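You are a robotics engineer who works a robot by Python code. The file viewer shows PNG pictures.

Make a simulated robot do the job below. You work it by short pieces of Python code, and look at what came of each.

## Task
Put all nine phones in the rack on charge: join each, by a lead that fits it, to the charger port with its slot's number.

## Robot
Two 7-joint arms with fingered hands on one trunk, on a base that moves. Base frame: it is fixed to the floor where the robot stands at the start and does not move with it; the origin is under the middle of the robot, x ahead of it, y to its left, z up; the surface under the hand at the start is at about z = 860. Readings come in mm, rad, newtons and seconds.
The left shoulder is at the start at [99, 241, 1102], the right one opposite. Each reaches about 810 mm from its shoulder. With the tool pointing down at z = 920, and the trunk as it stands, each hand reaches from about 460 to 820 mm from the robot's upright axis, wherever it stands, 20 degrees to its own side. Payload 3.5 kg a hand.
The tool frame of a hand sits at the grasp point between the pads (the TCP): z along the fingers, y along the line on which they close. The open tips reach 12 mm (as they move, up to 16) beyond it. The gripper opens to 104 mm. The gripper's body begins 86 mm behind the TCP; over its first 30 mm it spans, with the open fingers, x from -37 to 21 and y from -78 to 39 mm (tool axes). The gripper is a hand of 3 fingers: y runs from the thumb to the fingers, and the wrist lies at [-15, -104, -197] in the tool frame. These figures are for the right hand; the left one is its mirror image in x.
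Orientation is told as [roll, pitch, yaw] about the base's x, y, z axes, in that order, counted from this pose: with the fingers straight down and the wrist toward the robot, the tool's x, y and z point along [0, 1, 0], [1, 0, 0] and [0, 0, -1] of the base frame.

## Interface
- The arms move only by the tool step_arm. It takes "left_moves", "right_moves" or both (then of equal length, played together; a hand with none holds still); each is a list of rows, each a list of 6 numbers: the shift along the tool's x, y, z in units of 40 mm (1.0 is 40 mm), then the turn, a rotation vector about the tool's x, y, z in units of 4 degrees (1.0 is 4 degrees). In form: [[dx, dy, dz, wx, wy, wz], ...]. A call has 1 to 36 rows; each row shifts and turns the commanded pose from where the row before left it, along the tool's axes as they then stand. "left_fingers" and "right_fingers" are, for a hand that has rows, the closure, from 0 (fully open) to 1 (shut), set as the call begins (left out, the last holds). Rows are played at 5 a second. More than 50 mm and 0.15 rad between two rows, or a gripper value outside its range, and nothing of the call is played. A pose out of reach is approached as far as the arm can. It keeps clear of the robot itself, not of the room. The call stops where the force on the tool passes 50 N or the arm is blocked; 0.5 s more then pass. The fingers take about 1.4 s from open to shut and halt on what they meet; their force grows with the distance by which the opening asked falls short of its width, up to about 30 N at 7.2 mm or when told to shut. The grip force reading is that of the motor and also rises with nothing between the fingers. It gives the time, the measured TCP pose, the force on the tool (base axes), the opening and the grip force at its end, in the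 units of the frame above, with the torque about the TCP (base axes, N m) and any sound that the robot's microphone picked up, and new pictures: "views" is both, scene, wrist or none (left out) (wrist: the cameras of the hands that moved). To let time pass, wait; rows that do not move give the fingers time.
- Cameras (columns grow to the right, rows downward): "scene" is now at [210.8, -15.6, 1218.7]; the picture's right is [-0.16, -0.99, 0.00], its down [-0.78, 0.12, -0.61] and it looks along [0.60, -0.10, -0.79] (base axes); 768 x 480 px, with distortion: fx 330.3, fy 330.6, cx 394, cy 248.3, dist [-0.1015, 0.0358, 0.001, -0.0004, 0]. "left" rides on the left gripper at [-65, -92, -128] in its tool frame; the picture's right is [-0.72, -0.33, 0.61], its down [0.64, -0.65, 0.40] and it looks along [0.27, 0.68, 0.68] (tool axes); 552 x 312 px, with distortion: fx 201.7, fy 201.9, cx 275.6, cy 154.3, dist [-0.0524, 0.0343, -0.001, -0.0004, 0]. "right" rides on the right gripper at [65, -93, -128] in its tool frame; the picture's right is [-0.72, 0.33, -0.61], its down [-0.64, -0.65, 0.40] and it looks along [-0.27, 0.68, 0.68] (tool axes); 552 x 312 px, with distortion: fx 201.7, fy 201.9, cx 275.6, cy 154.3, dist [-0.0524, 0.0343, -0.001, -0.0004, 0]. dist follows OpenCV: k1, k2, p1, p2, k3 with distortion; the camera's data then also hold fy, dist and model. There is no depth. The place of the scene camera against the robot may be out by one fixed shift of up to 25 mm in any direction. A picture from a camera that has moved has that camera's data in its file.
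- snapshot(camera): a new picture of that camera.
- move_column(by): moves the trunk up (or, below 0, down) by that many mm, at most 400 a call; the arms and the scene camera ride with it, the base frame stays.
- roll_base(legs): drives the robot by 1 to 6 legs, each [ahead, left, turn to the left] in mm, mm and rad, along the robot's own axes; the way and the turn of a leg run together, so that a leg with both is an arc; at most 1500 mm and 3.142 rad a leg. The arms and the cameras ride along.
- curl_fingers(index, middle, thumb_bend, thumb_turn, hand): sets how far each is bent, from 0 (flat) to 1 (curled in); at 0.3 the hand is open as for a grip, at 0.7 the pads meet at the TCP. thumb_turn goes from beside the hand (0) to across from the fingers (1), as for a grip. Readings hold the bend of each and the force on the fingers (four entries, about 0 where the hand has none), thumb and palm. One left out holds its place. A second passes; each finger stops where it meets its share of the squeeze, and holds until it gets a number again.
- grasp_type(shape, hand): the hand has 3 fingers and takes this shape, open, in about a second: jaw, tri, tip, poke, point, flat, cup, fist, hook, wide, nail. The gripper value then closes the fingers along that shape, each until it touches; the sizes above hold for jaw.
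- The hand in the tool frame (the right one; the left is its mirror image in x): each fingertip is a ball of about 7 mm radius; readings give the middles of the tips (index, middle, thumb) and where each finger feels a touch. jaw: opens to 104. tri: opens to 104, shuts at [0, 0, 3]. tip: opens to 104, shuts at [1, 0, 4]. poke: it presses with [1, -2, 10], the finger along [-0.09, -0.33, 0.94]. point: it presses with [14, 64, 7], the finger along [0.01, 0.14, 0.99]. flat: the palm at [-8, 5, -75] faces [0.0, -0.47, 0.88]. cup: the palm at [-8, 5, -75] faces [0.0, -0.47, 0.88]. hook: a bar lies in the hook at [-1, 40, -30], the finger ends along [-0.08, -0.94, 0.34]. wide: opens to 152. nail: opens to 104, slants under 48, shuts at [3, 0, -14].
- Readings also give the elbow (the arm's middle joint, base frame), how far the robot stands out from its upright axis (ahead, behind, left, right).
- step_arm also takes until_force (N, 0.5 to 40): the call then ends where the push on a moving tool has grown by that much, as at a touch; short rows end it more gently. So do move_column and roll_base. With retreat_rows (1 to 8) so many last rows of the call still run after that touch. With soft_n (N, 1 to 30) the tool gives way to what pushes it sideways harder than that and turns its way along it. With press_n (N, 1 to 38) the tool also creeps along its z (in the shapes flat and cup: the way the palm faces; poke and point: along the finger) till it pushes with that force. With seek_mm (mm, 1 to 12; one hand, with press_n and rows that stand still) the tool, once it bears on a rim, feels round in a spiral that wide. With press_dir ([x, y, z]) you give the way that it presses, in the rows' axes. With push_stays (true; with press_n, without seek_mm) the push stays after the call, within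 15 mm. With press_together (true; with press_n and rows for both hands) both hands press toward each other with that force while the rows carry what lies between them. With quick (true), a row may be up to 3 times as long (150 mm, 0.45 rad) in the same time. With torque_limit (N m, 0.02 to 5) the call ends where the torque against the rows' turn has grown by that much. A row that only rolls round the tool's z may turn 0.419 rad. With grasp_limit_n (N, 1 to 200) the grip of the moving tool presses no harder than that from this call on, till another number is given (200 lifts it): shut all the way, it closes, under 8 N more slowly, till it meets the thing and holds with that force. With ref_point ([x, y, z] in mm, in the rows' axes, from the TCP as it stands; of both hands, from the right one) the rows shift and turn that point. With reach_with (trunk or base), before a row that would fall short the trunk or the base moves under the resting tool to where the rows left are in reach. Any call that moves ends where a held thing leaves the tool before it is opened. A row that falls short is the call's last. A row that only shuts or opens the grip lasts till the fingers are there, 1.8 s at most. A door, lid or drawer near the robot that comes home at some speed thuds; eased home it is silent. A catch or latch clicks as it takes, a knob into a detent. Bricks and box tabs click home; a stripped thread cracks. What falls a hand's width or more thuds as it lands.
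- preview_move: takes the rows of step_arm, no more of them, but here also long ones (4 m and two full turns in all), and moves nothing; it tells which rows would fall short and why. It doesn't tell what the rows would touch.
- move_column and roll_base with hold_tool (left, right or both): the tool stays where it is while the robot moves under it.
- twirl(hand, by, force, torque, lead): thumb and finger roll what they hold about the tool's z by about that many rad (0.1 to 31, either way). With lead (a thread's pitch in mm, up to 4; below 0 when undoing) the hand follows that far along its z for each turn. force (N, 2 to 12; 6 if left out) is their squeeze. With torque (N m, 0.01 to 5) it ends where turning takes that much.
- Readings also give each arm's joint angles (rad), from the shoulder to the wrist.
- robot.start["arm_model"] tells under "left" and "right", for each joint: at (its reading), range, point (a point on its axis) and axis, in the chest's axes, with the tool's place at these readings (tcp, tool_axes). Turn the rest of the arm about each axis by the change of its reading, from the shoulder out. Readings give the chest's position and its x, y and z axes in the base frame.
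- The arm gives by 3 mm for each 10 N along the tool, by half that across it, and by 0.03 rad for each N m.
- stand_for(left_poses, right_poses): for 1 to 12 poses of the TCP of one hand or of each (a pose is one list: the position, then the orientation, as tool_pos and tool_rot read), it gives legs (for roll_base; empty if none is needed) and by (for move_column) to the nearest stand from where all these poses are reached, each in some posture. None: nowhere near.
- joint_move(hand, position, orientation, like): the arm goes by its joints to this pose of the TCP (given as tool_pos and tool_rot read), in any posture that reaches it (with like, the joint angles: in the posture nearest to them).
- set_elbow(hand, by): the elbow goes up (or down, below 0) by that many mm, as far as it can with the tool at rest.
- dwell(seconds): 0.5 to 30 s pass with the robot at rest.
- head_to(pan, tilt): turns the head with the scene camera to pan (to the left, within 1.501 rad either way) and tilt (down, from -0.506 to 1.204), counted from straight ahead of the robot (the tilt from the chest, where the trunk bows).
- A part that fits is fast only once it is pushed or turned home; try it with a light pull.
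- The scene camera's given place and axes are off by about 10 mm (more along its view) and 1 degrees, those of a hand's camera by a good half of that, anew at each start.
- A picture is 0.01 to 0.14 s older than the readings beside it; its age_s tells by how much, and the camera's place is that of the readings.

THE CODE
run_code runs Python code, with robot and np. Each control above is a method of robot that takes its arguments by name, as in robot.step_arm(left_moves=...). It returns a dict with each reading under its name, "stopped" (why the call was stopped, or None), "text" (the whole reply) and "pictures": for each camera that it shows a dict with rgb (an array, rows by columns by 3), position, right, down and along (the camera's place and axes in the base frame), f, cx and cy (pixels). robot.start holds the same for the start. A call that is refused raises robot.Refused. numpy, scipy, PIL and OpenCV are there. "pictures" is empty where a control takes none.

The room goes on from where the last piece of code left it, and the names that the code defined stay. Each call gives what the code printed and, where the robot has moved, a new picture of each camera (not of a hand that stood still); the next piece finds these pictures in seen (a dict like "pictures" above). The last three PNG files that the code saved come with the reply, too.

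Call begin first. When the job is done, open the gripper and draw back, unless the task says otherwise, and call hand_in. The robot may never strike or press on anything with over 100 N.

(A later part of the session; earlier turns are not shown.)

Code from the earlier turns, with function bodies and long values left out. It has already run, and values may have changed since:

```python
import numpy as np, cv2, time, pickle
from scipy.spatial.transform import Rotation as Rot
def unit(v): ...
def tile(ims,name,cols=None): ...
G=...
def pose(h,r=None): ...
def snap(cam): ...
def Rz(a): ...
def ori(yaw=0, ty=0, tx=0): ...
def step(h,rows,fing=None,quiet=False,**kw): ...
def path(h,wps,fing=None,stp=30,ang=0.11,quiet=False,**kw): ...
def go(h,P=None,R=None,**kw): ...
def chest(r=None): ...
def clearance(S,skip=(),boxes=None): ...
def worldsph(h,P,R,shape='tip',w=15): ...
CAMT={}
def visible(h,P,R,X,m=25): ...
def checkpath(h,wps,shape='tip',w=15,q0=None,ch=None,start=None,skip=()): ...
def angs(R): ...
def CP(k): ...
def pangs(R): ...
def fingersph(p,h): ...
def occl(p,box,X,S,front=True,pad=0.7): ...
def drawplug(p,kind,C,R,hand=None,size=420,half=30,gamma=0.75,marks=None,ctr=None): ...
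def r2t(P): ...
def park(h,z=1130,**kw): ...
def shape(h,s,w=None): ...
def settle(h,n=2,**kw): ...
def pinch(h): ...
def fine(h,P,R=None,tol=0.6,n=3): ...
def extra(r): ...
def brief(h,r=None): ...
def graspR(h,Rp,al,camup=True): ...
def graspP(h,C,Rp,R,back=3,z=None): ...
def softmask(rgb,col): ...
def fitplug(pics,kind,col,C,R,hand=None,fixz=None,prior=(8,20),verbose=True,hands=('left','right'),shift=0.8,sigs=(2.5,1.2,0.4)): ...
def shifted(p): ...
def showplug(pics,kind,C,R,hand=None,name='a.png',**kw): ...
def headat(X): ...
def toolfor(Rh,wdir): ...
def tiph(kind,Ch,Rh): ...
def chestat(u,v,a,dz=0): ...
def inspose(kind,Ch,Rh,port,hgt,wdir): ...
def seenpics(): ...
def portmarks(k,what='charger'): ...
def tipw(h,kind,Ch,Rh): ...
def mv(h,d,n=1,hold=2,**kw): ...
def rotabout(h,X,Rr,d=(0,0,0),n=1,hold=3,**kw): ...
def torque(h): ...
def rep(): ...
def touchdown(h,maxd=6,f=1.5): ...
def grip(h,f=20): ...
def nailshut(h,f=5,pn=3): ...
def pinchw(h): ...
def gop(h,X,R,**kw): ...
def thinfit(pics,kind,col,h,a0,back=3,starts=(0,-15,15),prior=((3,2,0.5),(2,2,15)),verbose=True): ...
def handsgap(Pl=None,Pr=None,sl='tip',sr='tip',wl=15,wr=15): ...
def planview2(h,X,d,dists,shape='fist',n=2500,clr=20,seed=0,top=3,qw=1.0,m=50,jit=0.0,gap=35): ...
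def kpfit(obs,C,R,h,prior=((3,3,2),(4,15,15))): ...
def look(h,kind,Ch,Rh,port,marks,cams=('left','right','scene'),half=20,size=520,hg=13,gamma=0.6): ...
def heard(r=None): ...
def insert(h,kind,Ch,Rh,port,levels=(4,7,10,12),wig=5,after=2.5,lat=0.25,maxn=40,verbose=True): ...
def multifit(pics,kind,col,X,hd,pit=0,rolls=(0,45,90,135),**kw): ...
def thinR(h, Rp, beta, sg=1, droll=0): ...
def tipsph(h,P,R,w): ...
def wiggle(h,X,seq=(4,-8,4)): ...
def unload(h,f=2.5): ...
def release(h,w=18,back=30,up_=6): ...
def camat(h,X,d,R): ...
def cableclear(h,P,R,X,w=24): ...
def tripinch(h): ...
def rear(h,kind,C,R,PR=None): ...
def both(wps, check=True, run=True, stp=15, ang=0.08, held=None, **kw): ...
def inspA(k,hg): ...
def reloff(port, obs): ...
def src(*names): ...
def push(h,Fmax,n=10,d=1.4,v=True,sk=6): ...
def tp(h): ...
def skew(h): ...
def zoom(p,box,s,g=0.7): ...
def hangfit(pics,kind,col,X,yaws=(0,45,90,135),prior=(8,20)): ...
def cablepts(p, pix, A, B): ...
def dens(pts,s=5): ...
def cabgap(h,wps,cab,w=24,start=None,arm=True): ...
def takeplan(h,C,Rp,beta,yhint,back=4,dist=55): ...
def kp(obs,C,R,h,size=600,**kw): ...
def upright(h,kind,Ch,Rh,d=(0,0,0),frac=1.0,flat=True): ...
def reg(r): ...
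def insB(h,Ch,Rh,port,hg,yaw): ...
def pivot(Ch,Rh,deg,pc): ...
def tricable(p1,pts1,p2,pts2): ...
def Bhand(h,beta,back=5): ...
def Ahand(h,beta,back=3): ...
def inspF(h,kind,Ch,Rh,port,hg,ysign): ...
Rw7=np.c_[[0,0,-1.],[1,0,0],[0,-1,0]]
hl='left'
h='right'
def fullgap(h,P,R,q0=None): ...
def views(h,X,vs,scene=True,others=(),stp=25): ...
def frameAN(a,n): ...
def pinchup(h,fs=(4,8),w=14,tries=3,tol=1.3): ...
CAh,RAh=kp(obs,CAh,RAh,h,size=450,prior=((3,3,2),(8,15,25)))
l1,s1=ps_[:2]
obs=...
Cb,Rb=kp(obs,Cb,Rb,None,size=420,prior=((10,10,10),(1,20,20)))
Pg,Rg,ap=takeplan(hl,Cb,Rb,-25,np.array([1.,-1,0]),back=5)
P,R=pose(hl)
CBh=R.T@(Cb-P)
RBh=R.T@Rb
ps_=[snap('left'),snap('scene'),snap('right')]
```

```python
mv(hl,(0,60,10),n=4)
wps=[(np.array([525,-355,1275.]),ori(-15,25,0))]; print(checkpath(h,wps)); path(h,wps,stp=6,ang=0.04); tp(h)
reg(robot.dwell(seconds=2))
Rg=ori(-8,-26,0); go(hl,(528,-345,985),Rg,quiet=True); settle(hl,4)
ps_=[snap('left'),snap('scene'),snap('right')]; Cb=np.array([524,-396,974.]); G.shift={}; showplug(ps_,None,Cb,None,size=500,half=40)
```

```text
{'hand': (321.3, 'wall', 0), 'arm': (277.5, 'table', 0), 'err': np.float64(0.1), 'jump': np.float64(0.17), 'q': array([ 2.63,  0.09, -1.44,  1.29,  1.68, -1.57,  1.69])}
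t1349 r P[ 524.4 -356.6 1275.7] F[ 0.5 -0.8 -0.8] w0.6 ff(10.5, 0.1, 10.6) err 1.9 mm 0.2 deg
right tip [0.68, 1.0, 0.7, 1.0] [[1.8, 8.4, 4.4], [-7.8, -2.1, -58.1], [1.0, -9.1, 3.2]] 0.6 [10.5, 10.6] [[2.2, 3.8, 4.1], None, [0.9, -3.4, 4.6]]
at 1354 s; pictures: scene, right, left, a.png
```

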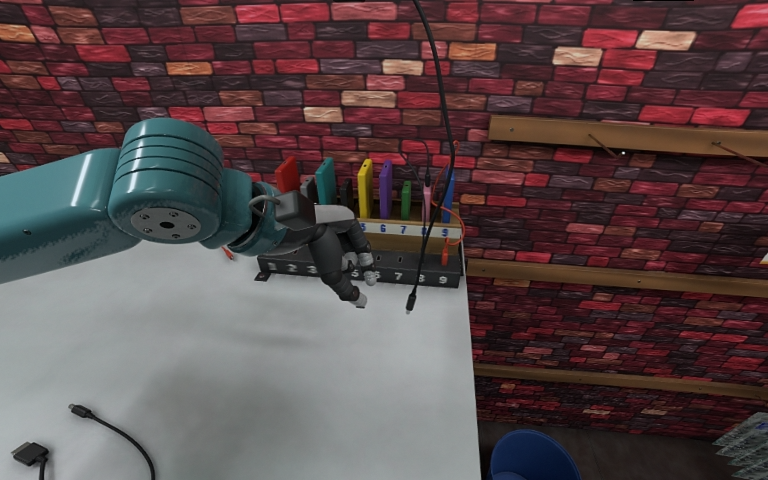

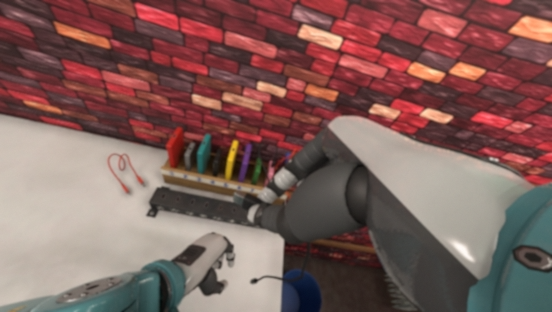

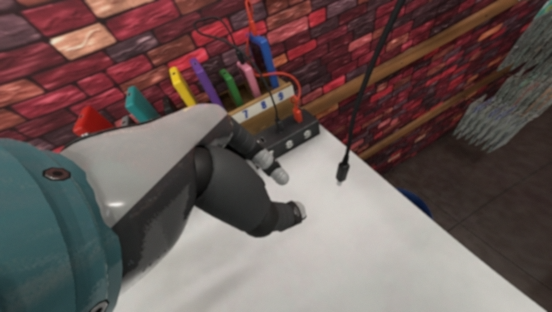

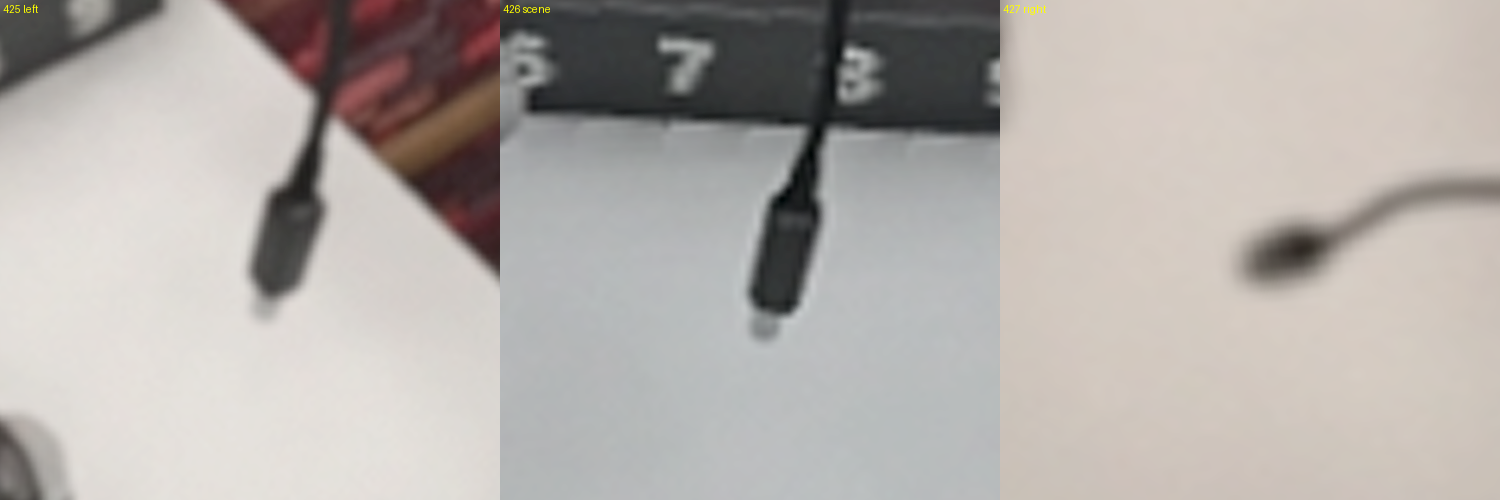

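```python
l1,s1,r1=ps_
obs=[(l1,(298,201),(-11,0,0)),(l1,(272,286),(11,0,0)),(l1,(263,313),(20,0,0)),(s1,(796,207),(-11,0,0)),(s1,(772,303),(11,0,0)),(s1,(763,332),(20,0,0)),(r1,(1303,245),(-11,0,0)),(r1,(1258,263),(11,0,0))]
Cb,Rb=kp(obs,Cb,frameAN(np.array([0,0,-1.]),Rz(-5)@[1.,0,0]),None,size=500,prior=((10,10,10),(1,20,20)))
Pg,Rg,ap=takeplan(hl,Cb,Rb,-26,np.array([1.,0,0]),back=4.5); print(Pg,angs(Rg),ap)
go(hl,Pg-ap*30,Rg,stp=10,quiet=True); settle(hl); mv(hl,Pg-pose(hl)[0],n=6,hold=3); step(hl,[[0]*6]*2,fing=1-16/103.,quiet=True); print(pinchw(hl)-Cb)
ps_=[snap('left'),snap('scene'),snap('right')]; G.shift={}; showplug(ps_,'B',Cb,Rb,marks=[pinchw(hl)],size=500)
```

```text
kp change [ 0.5 -5.4 -0.6 -0.  -1.6  9.9] rms 0.20 C [ 523.  -401.3  973.5] a [0.042, 0.168, -0.985]
[ 522.79 -401.07  981.33] [ -5.59 -16.14  -1.64] [ 0.01 -1.    0.  ]
[-0.67 -1.96  4.34]
at 1361 s; pictures: scene, left, a.png
```

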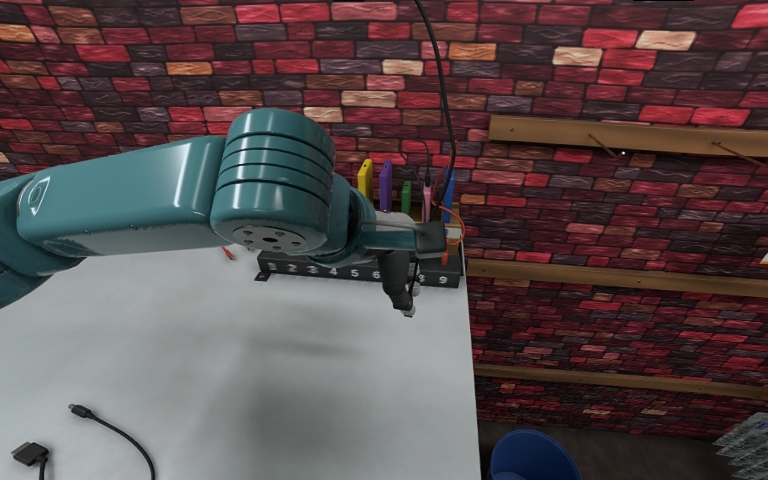

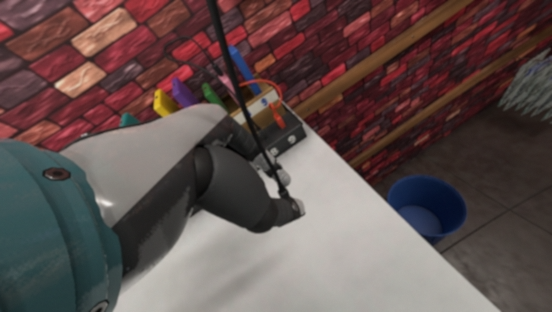

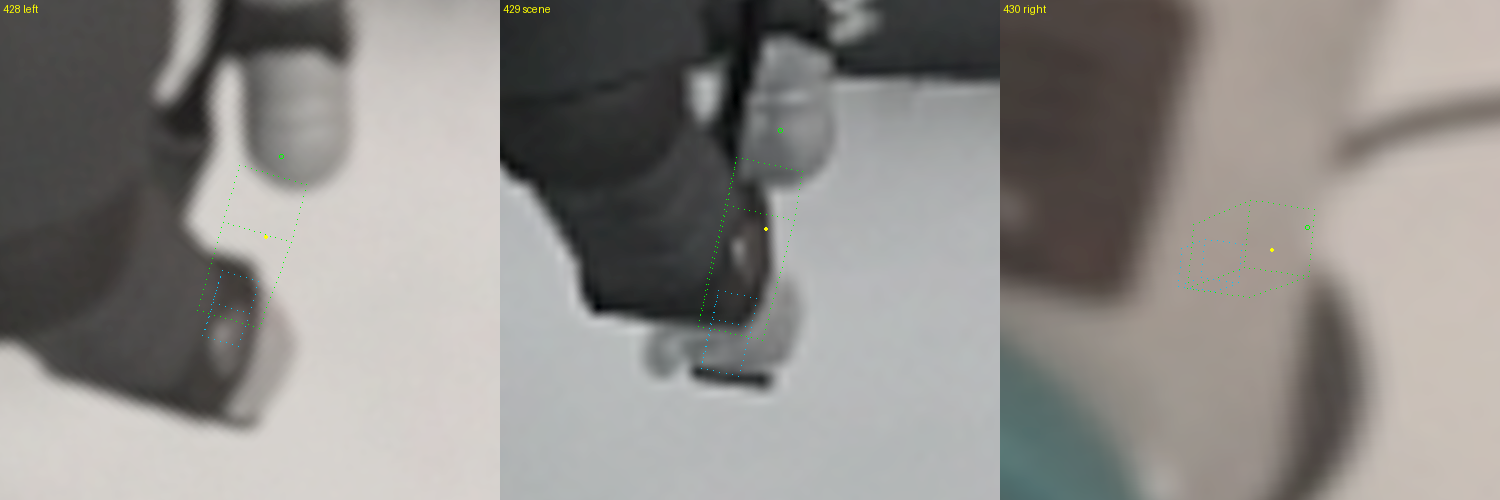

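```python
print(pose(h)[0],r1['tools']['right'][0],angs(pose(h)[1]),angs(r1['tools']['right'][1]))
reg(robot.dwell(seconds=2))
ps_=[snap('left'),snap('scene')]; G.shift={}; showplug(ps_,'B',Cb,Rb,marks=[pinchw(hl)],size=500)
```

```text
[ 524.27 -356.56 1275.7 ] [ 524.23 -356.2  1275.49] [-15.05  25.1   -0.19] [-14.99  25.14  -0.27]
at 1364 s; pictures: scene, a.png
```

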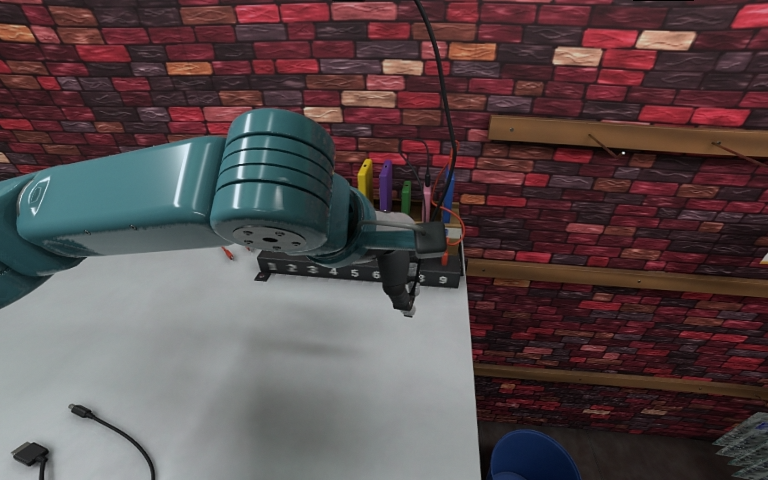

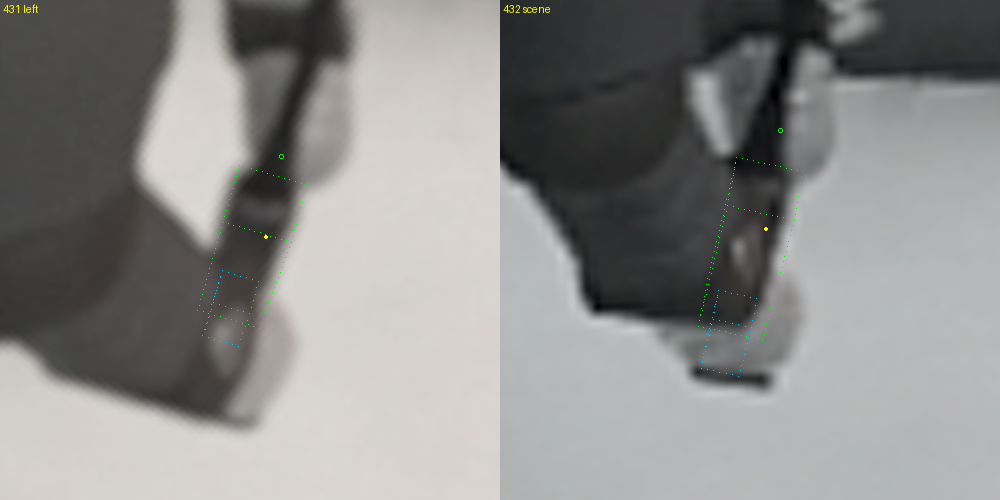

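```python
reg(robot.dwell(seconds=4)); q1=snap('left'); q2=snap('left')
dm=np.abs(q1['rgb'].astype(float)-q2['rgb'])[150:215,265:300].mean(2); print(np.percentile(dm,[50,95,99.5]))
pinchup(hl,(4,8),tol=1.8)
P,R=pose(hl); CBh=R.T@(Cb-P); RBh=R.T@Rb; CBh[1]=pinch(hl)[1]; print(CBh,RBh[:,0])
ps_=[q2,snap('left'),snap('scene')]; G.shift={}; showplug(ps_,'B',CBh,RBh,hl,marks=[pinchw(hl)],size=500)
```

```text
[1.67 4.   5.  ]
left tip [0.68, 0.97, 0.68, 1.0] [[-0.9, 9.6, 4.4], [9.3, -3.2, -53.3], [-0.3, -9.7, 2.8]] 4.7 [3.8, 3.8] [[-0.9, 3.3, 4.4], None, [0.4, -5.7, 3.3]]
left tip [0.68, 1.0, 0.68, 1.0] [[-2.0, 8.1, 4.3], [8.1, -2.6, -57.9], [-0.3, -9.7, 2.8]] 2.6 [6.9, 6.8] [[-1.8, 3.8, 4.2], None, [-1.3, -4.7, 3.1]]
[ 2.23 -0.8   7.33] [0.43 0.   0.9 ]
at 1370 s; pictures: scene, left, a.png
```

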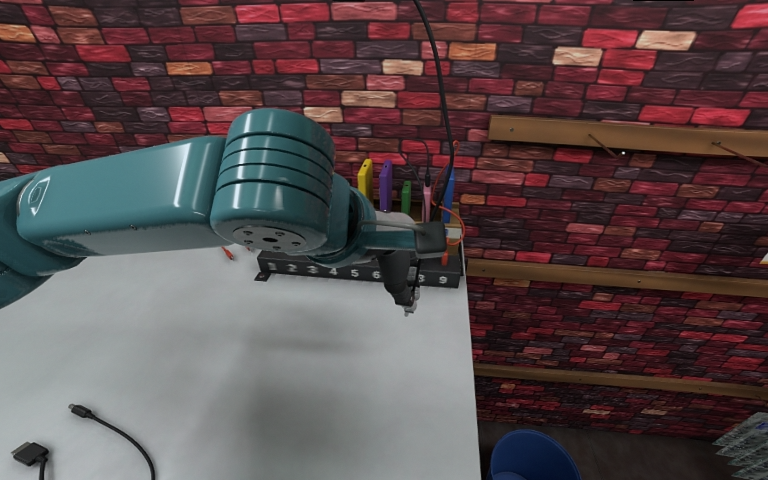

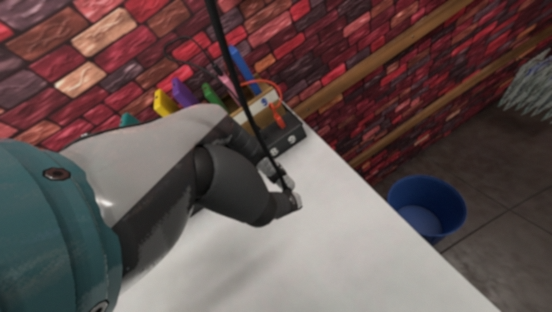

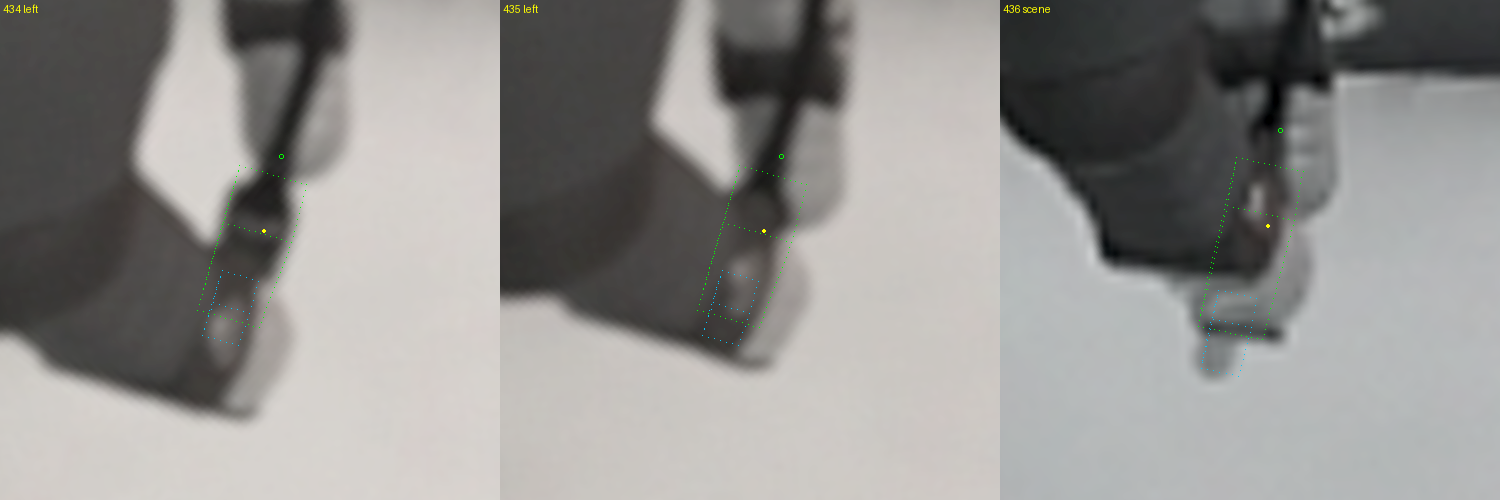

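```python
port=CP(7); Ph,Rh_=inspF(h,'A',CAh,RAh,port,25,1); print(Ph,angs(Rh_))
Rl=ori(3,-22,0)
wps=[(((560,-290,1020),Rl),((530,-430,1200),ori(20,5,0))),(((640,-250,1090),Rl),((560,-440,1070),ori(65,-30,0))),(((740,-280,1100),Rl),(Ph,Rh_))]
both(wps,stp=12,ang=0.06); tp(h); tp(hl); settle(h); headat(port+[0,0,40])
ps_=look(h,'A',CAh,RAh,port,portmarks(7),cams=('right','left','scene'),half=30,size=520,hg=20)
```

```text
[ 695.06 -371.1   948.67] [106.52 -59.33   2.46]
{'gap': 82.3, 'len': 276, 'err': 0.4, 'clr': (45.6, 'charger', 28, 'right')}
t1380 l P[ 738.7 -276.8 1101.6] F[-0.9 -0.2 -0.6] w3.7 ff(8.0, 0.0, 7.8) err 3.8
t1380 r P[ 696.6 -368.6  947.1] F[ 0.   0.3 -0.3] w0.1 ff(10.8, 0.0, 10.8) err 3.4
right tip [0.68, 1.0, 0.7, 1.0] [[2.3, 7.9, 3.9], [-7.8, -2.1, -58.1], [1.6, -9.5, 4.2]] 0.1 [10.8, 10.8] [[2.0, 4.0, 4.4], None, [1.3, -3.9, 4.1]]
left tip [0.68, 1.0, 0.68, 1.0] [[-1.9, 8.5, 2.7], [9.2, -2.0, -58.9], [-0.2, -8.5, 3.6]] 3.7 [8.0, 7.8] [[-1.1, 3.9, 4.4], None, [-0.1, -5.4, 3.2]]
ids [438, 439, 440] tip-port [ 1.08  2.43 23.61]
at 1382 s; pictures: scene, right, left, a.png
```

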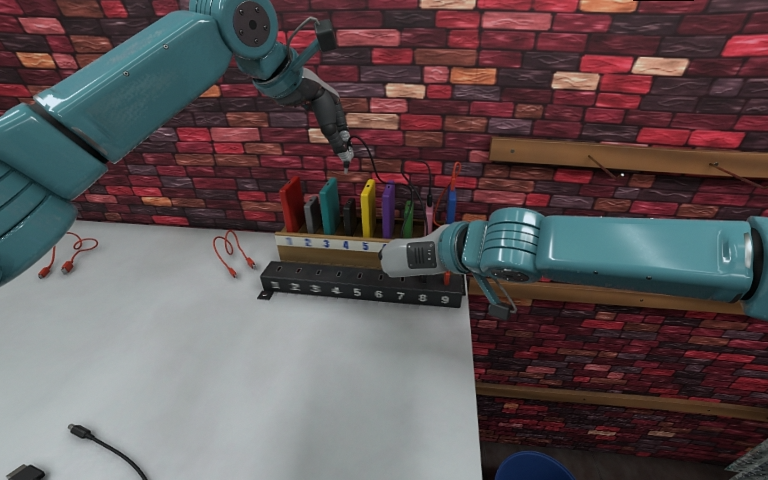

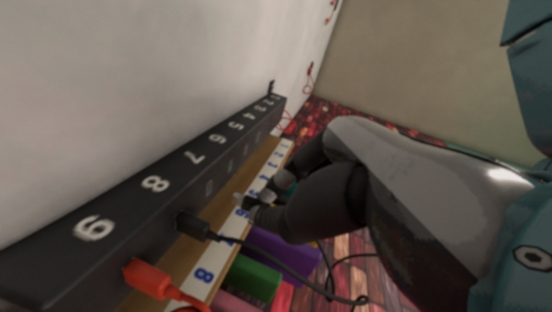

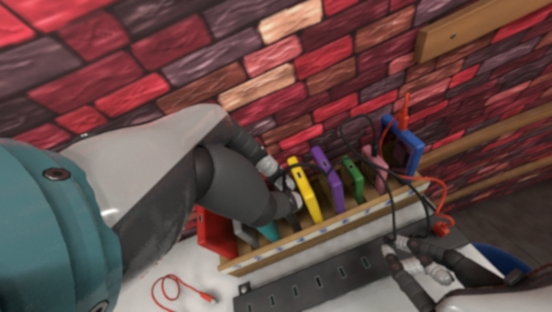

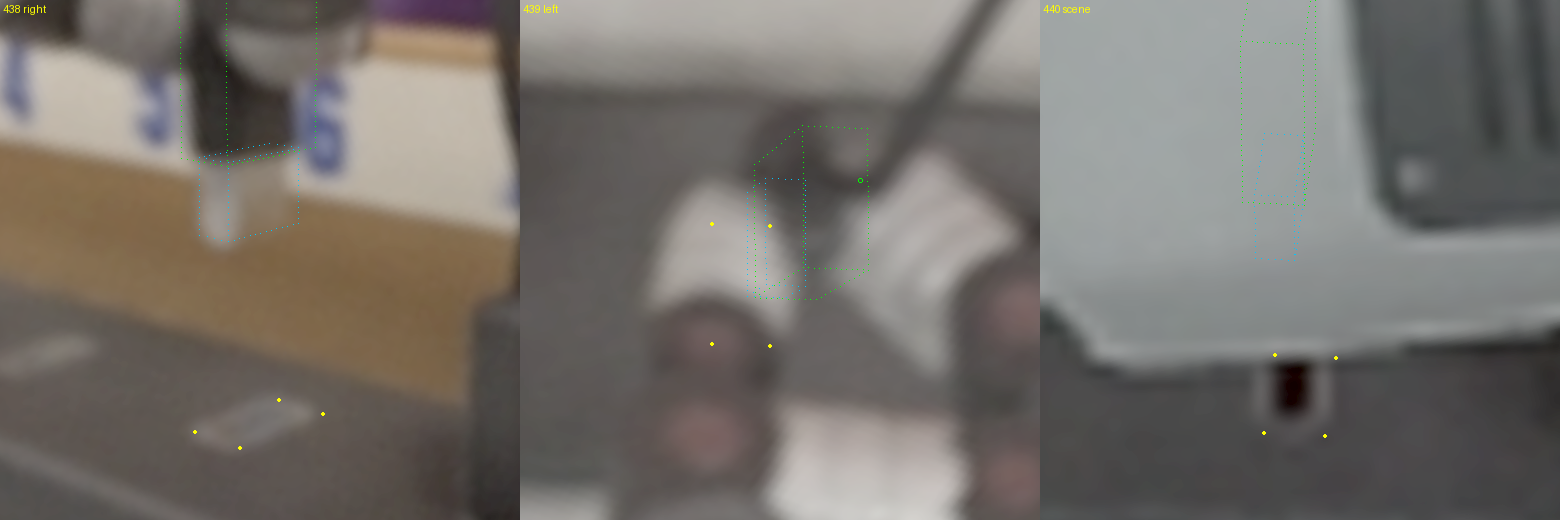

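```python
P,R=pose(h); RAh=R.T@Rz(12)@R@RAh
X=tipw(h,'A',CAh,RAh); rotabout(h,X,Rz(-12),d=(-0.5,-1.5,-14),n=6); print(brief(h))
ps_=look(h,'A',CAh,RAh,port,portmarks(7),cams=('right','left','scene'),half=22,size=520,hg=12)
```

```text
t1383 r P[ 696.5 -370.   934.2] F[-1.1 -0.6 -0.4] w0.1 ff(10.7, 0.0, 10.7)
ids [441, 442, 443] tip-port [ 1.06 -0.02 10.54]
at 1383 s; pictures: scene, right, a.png
```

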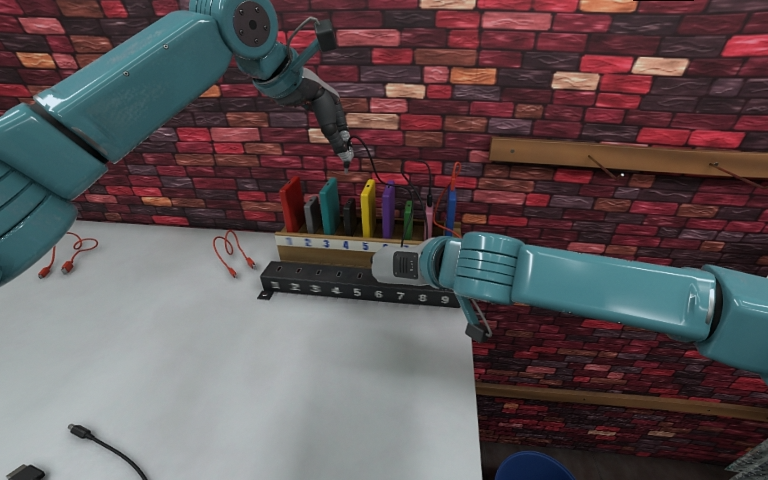

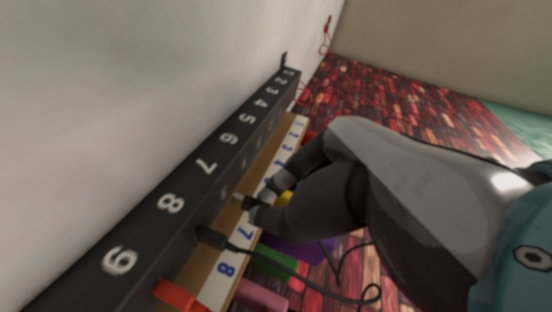

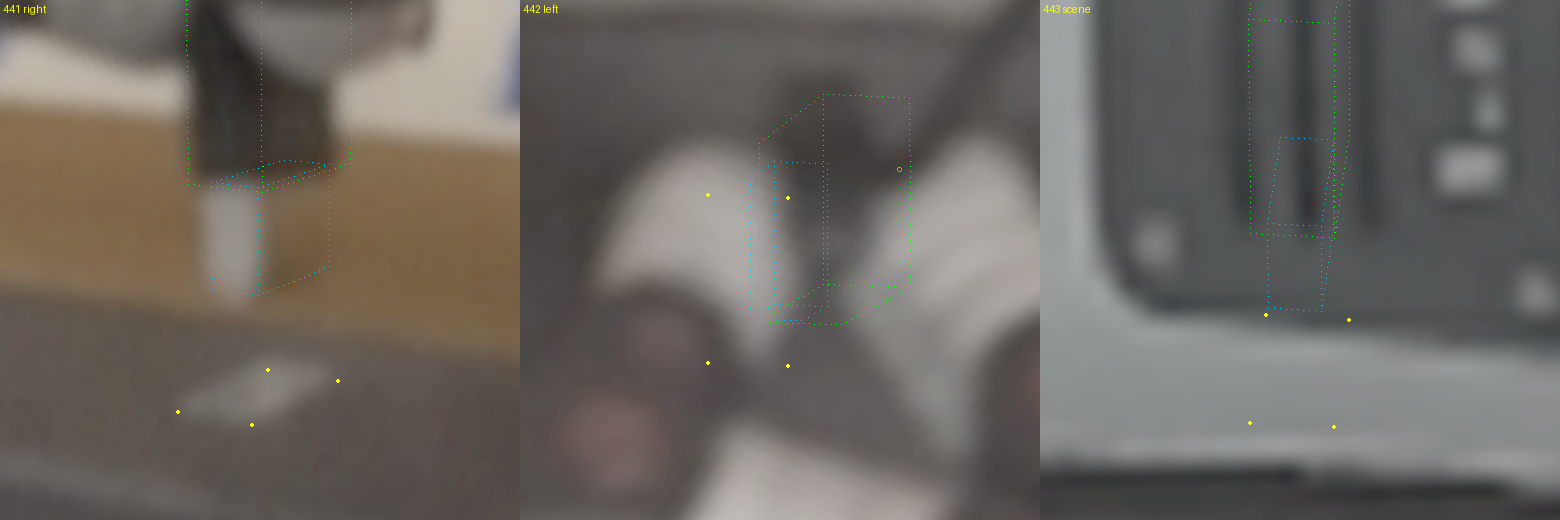

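```python
p=ps_[0]; G.shift={}
ims=[drawplug(p,None,CP(kk),None,size=400,half=14,gamma=0.5,marks=portmarks(kk)) for kk in (4,6,7)]
ims.append(drawplug(p,'A',CP(8)+[0,0,11],Rw7,size=400,half=18,gamma=0.6))
tile(ims,'a.png',4); print([ (CP(kk)-p['position']).round(0) for kk in (4,6,7,8)], pinchw(h)-port)
```

```text
[array([149., 203., -52.]), array([149., 127., -52.]), array([149.,  89., -52.]), array([149.,  51., -52.])] [-1.07  1.73 33.98]
at 1383 s; pictures: a.png
```

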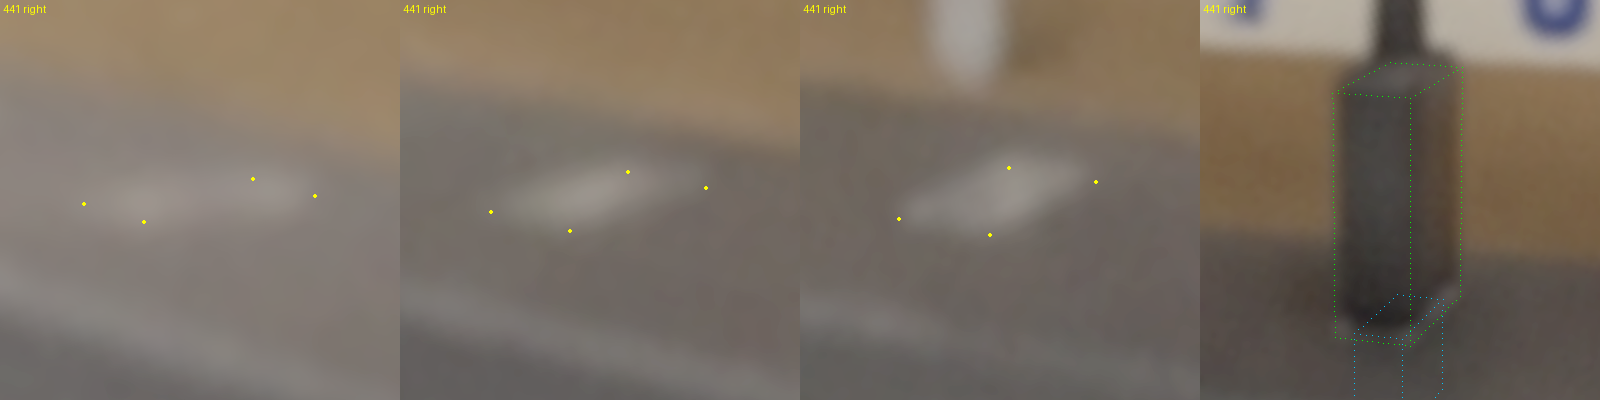

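```python
def obsposes(h,X,d,dists,R0_,n=2500,clr=25,seed=0,top=3,near=None,maxd=230,spread=(70,45,45),gapmin=35,boxes=None):
    rng=np.random.default_rng(seed); d=unit(d); X=np.array(X,float); c=CAMT[h][0]; out=[]; a0=angs(R0_)
    for k in range(n):
        R=ori(*(a0+rng.uniform(-1,1,3)*spread))
        if not visible(h,X+d*100-R@c,R,X,m=35): continue
        for ds in dists:
            P=X+d*ds-R@c
            if near is not None and np.linalg.norm(P-near)>maxd: continue
            S=np.r_[worldsph(h,P,R),[np.r_[P+R@[0,0,20],14]]]
            if clearance(S,boxes=boxes)[0]>clr and handsgap(**{('Pl' if h=='left' else 'Pr'):(P,R)})>gapmin:
                out.append((ds+1.5*np.degrees(Rot.from_matrix(R0_.T@R).magnitude()),ds,P,R)); break
    out.sort(key=lambda t:t[0]); res=[]
    for s,ds,P,R in out[:60]:
        fg=fullgap(h,P,R)
        if fg[1]<2 and fg[0]>25: res.append((round(s),ds,P,R))
        if len(res)>=top: break
    for r in res: print(r[0],r[1],r[2].round(0),angs(r[3]).round(0))
    return res
res=obsposes(hl,port+[0,0,6],(0.0,1,0.6),(220,250,280),pose(hl)[1],near=port+[0,0,50],spread=(100,45,45))
res2=obsposes(hl,port+[0,0,6],(-0.35,1,0.6),(220,250,280),pose(hl)[1],near=port+[0,0,50],spread=(100,45,45))
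```

```text
390 250 [ 716. -318.  988.] [-84.   9. -39.]
391 250 [ 712. -321.  994.] [-85.   8. -41.]
394 280 [ 553. -250.  915.] [-26. -66.  39.]
at 1383 s; pictures: none, as the robot has not moved
```

```python
mv(h,(0,0,8),n=2)
reg(robot.move_column(by=-100,hold_tool='both')); print(G.r['stopped'],brief(h),brief(hl),chest()[0])
P,R=inspF(h,'A',CAh,RAh,port,7,1); go(h,P,R,stp=4); settle(h); headat(port+[0,0,40])
ps_=look(h,'A',CAh,RAh,port,portmarks(7),cams=('right','scene'),half=22,size=600,hg=12)
```

```text
None t1387 r P[ 695.1 -369.5  943.1] F[ 0.3  0.3 -0.1] w0.1 ff(10.1, 0.0, 10.1) t1387 l P[ 738.9 -276.7 1101.6] F[-0.6 -0.3  0.8] w3.3 ff(7.5, 0.0, 7.4) [ 158.66 -429.26 1006.5 ]
t1388 r P[ 695.2 -371.1  929.6] F[-0.1  0.7 -0.5] w0.1 ff(10.0, 0.0, 10.1) err 1.5 mm 0.5 deg
ids [445, 446] tip-port [-0.54 -0.61  5.79]
at 1390 s; pictures: scene, right, a.png
```

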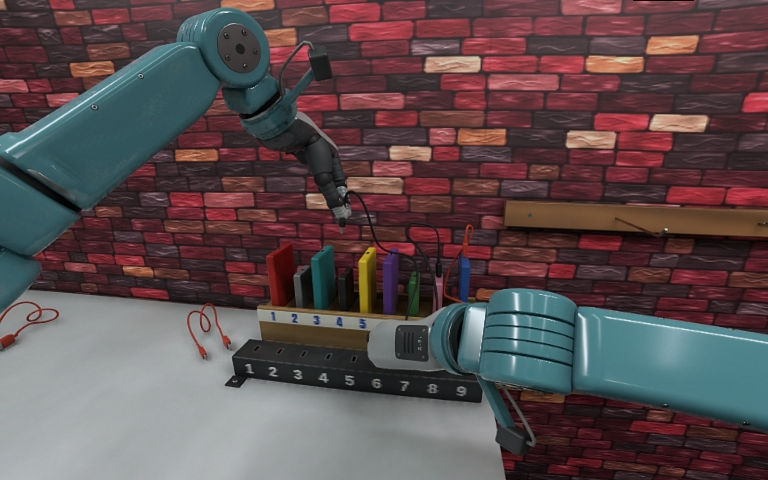

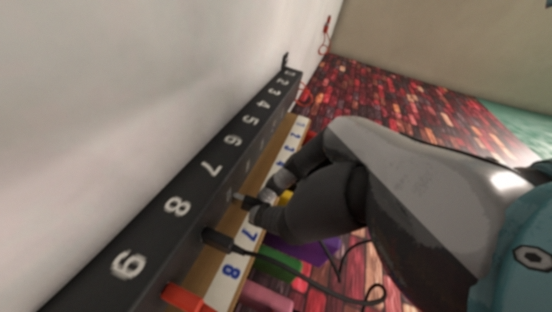

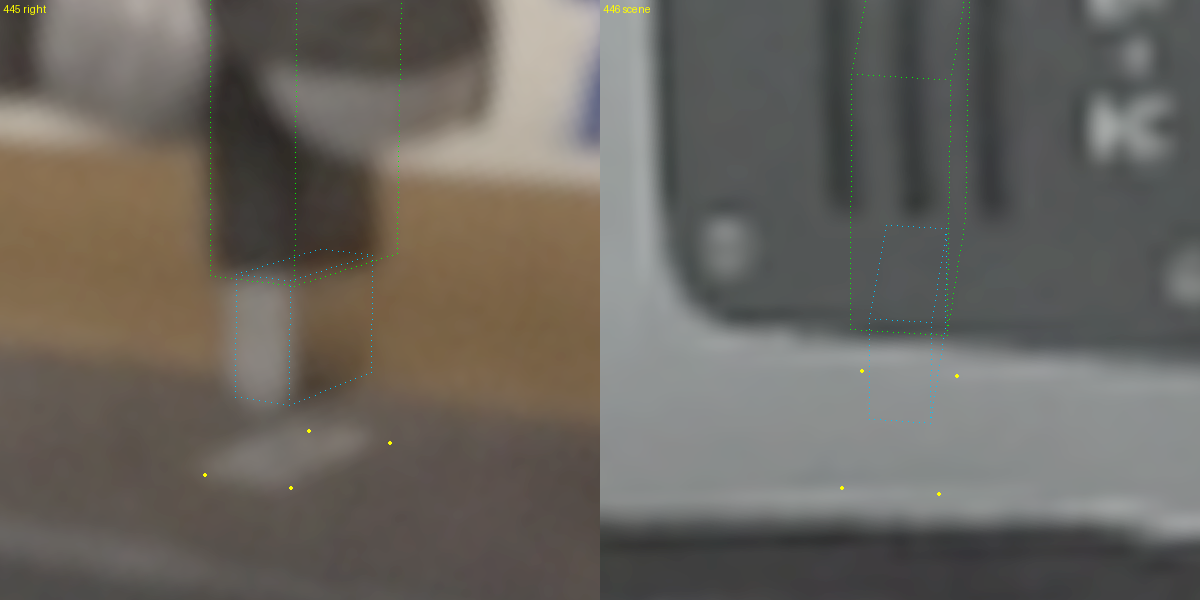

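```python
mv(h,(-0.5,0.9,-2.5),n=2); print(tipw(h,'A',CAh,RAh)-port)
ok=push(h,3.5,n=7,d=1.1)
ps_=look(h,'A',CAh,RAh,port,portmarks(7),cams=('right',),half=22,size=600,hg=12)
```

```text
[-0.27  1.02  2.49]
z924.9 F(0.8,0.2,0.6) sk(-1.9,-1.0) | z924.1 F(0.2,0.3,0.6) sk(-1.0,-1.4) | z923.0 F(-0.8,-0.5,0.7) sk(0.3,-1.8) | z922.6 F(-0.7,0.3,1.4) sk(-0.6,-2.0) | z922.5 F(-0.8,-1.4,4.1) sk(-0.6,-1.9) grip [10.2, 10.5] 
ids [447] tip-port [-1.7  -0.33 -1.2 ]
at 1395 s; pictures: scene, right, a.png
```

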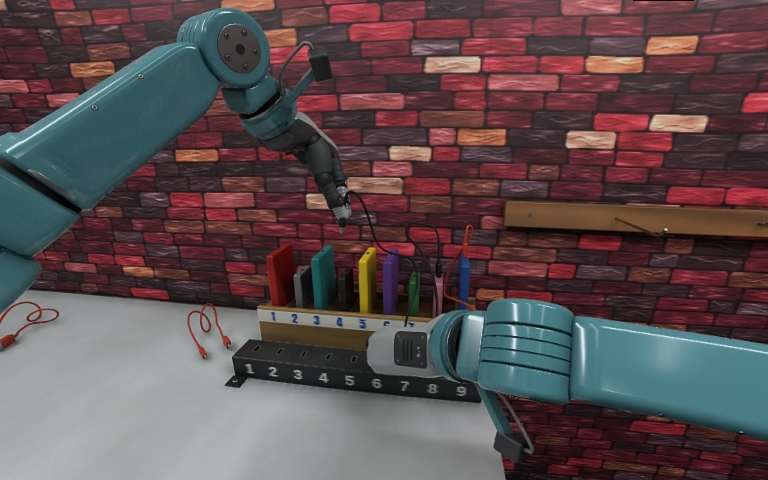

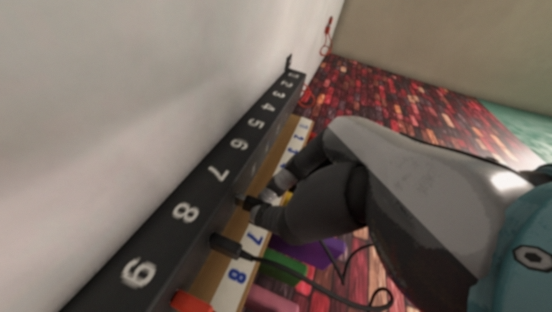

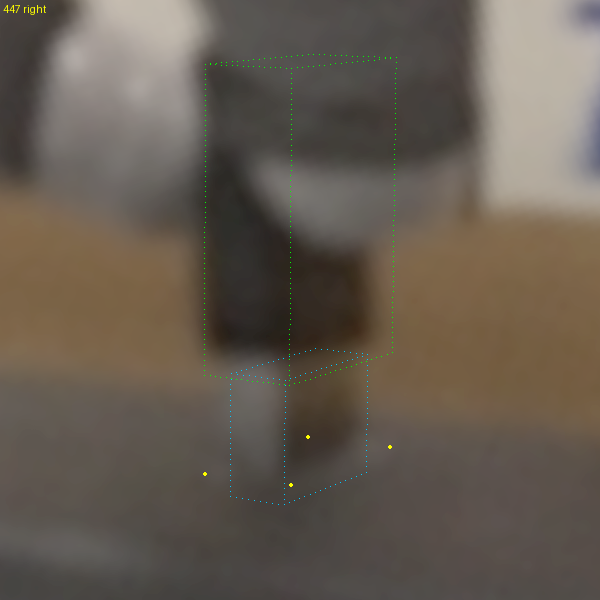

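```python
wiggle(h,port,seq=(4,-8,8,-4))
ps_=look(h,'A',CAh,RAh,port,portmarks(7),cams=('right','left'),half=22,size=600,hg=12)
```

```text
w+4 z922.7 F(-0.5,0.2,1.3)
ids [448, 449] tip-port [-1.16 -0.23 -0.99]
at 1396 s; pictures: scene, right, a.png
```

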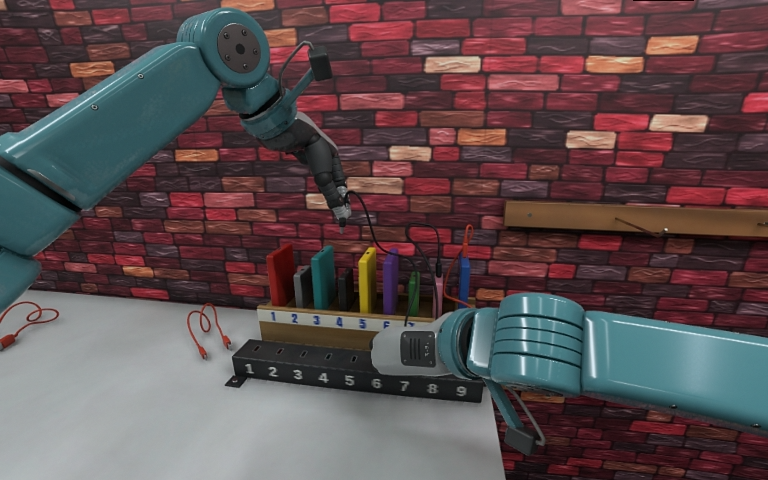

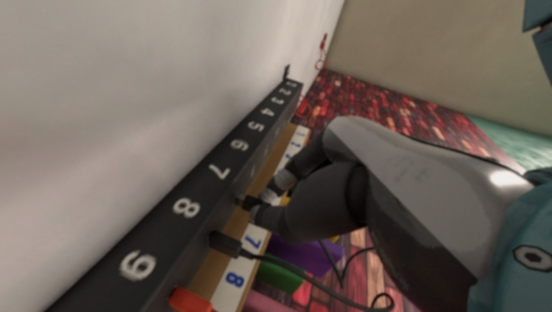

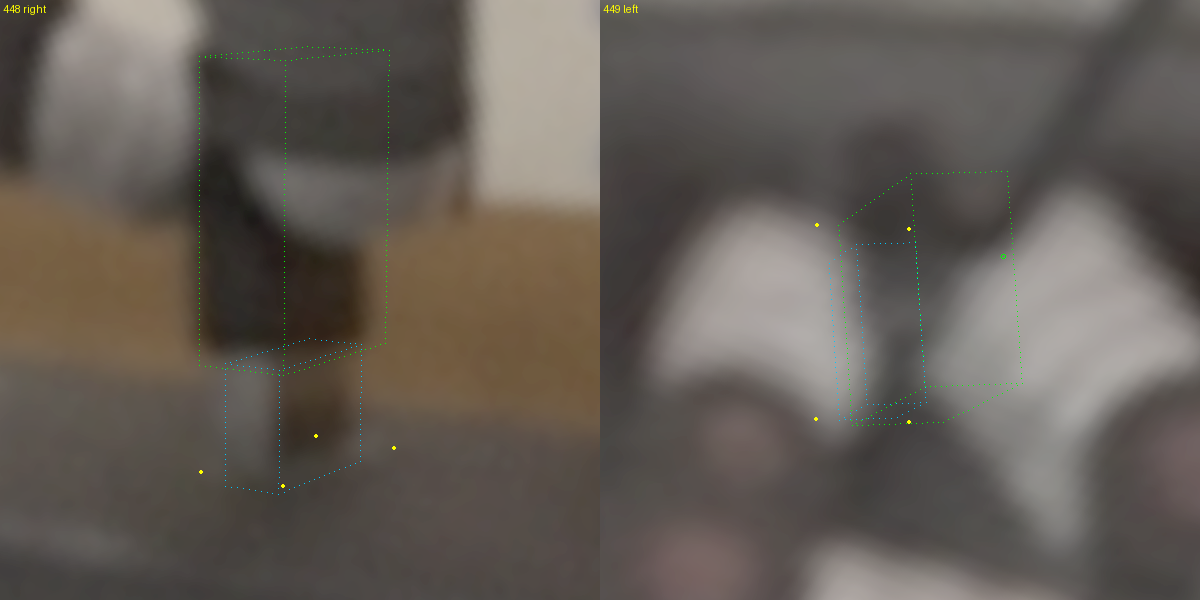

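```python
P,R=ps_[1]['tools'][h]; tw=P+ps_[1]['tips'][h]@R.T
circ=[t+7*np.array([np.cos(q),np.sin(q),0]) for t in tw[[0,2]] for q in np.arange(16)*np.pi/8]
tile([drawplug(ps_[1],'A',CAh,RAh,h,size=700,half=32,gamma=0.5,marks=circ+portmarks(6),ctr=port+[0,8,20]),drawplug(ps_[0],'A',CAh,RAh,h,size=700,half=32,gamma=0.5,marks=[t+7*(ps_[0]['right']*np.cos(q)+ps_[0]['down']*np.sin(q)) for t in tw[[0,2]] for q in np.arange(16)*np.pi/8],ctr=port+[0,0,20])],'a.png',2); print(ps_[1]['position']-port,tw-port)
```

```text
[-54.02  82.16 354.96] [[ -3.38  10.85  22.68]
 [-51.51  -4.99  62.55]
 [ -2.65  -6.55  25.03]]
at 1396 s; pictures: a.png
```

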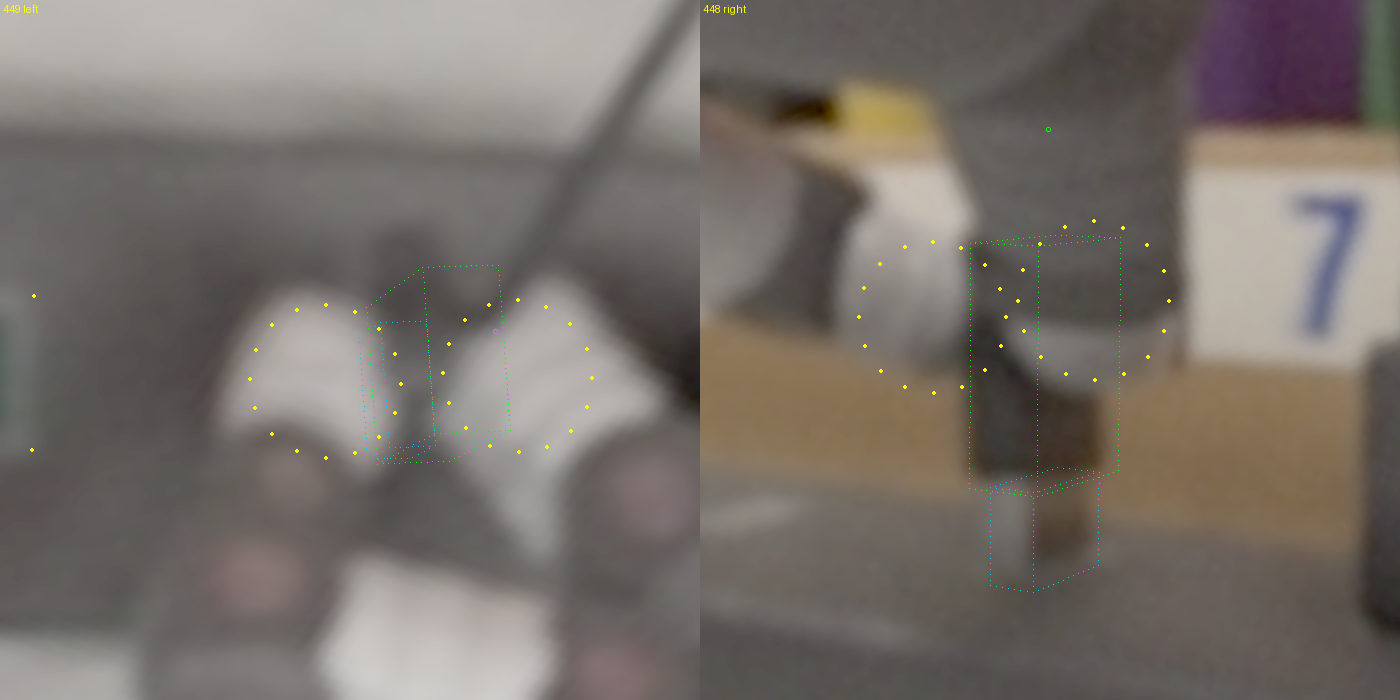

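```python
mv(h,(0,0,1.2))
P,R=pose(h); tipX=port+[-0.8,-0.5,0.5]; aw=unit(np.array([-0.14,-0.12,-1])); Rw=frameAN(aw,Rz(2)@[0,1.,0]*np.sign((R@RAh[:,2])[1]))
RAh=R.T@Rw; CAh=R.T@(tipX-aw*20-P); print(CAh,RAh.T@(pinch(h)-CAh))
upright(h,'A',CAh,RAh,d=(0.4,0.3,0),frac=0.9); tp(h)
ps_=look(h,'A',CAh,RAh,port,portmarks(7),cams=('right','left'),half=22,size=600,hg=12)
```

```text
[ 1.27 -0.58  9.91] [-3.07  5.44  0.11]
turn [ 6.  -7.3 -2.2]
right tip [0.67, 1.0, 0.7, 1.0] [[0.9, 8.3, 5.8], [-7.8, -2.1, -58.1], [-0.1, -8.5, 2.7]] 0.0 [10.2, 11.1] [[0.2, 4.1, 3.9], None, [1.2, -4.1, 4.3]]
ids [450, 451] tip-port [-0.24 -0.15  0.13]
at 1399 s; pictures: scene, right, a.png
```

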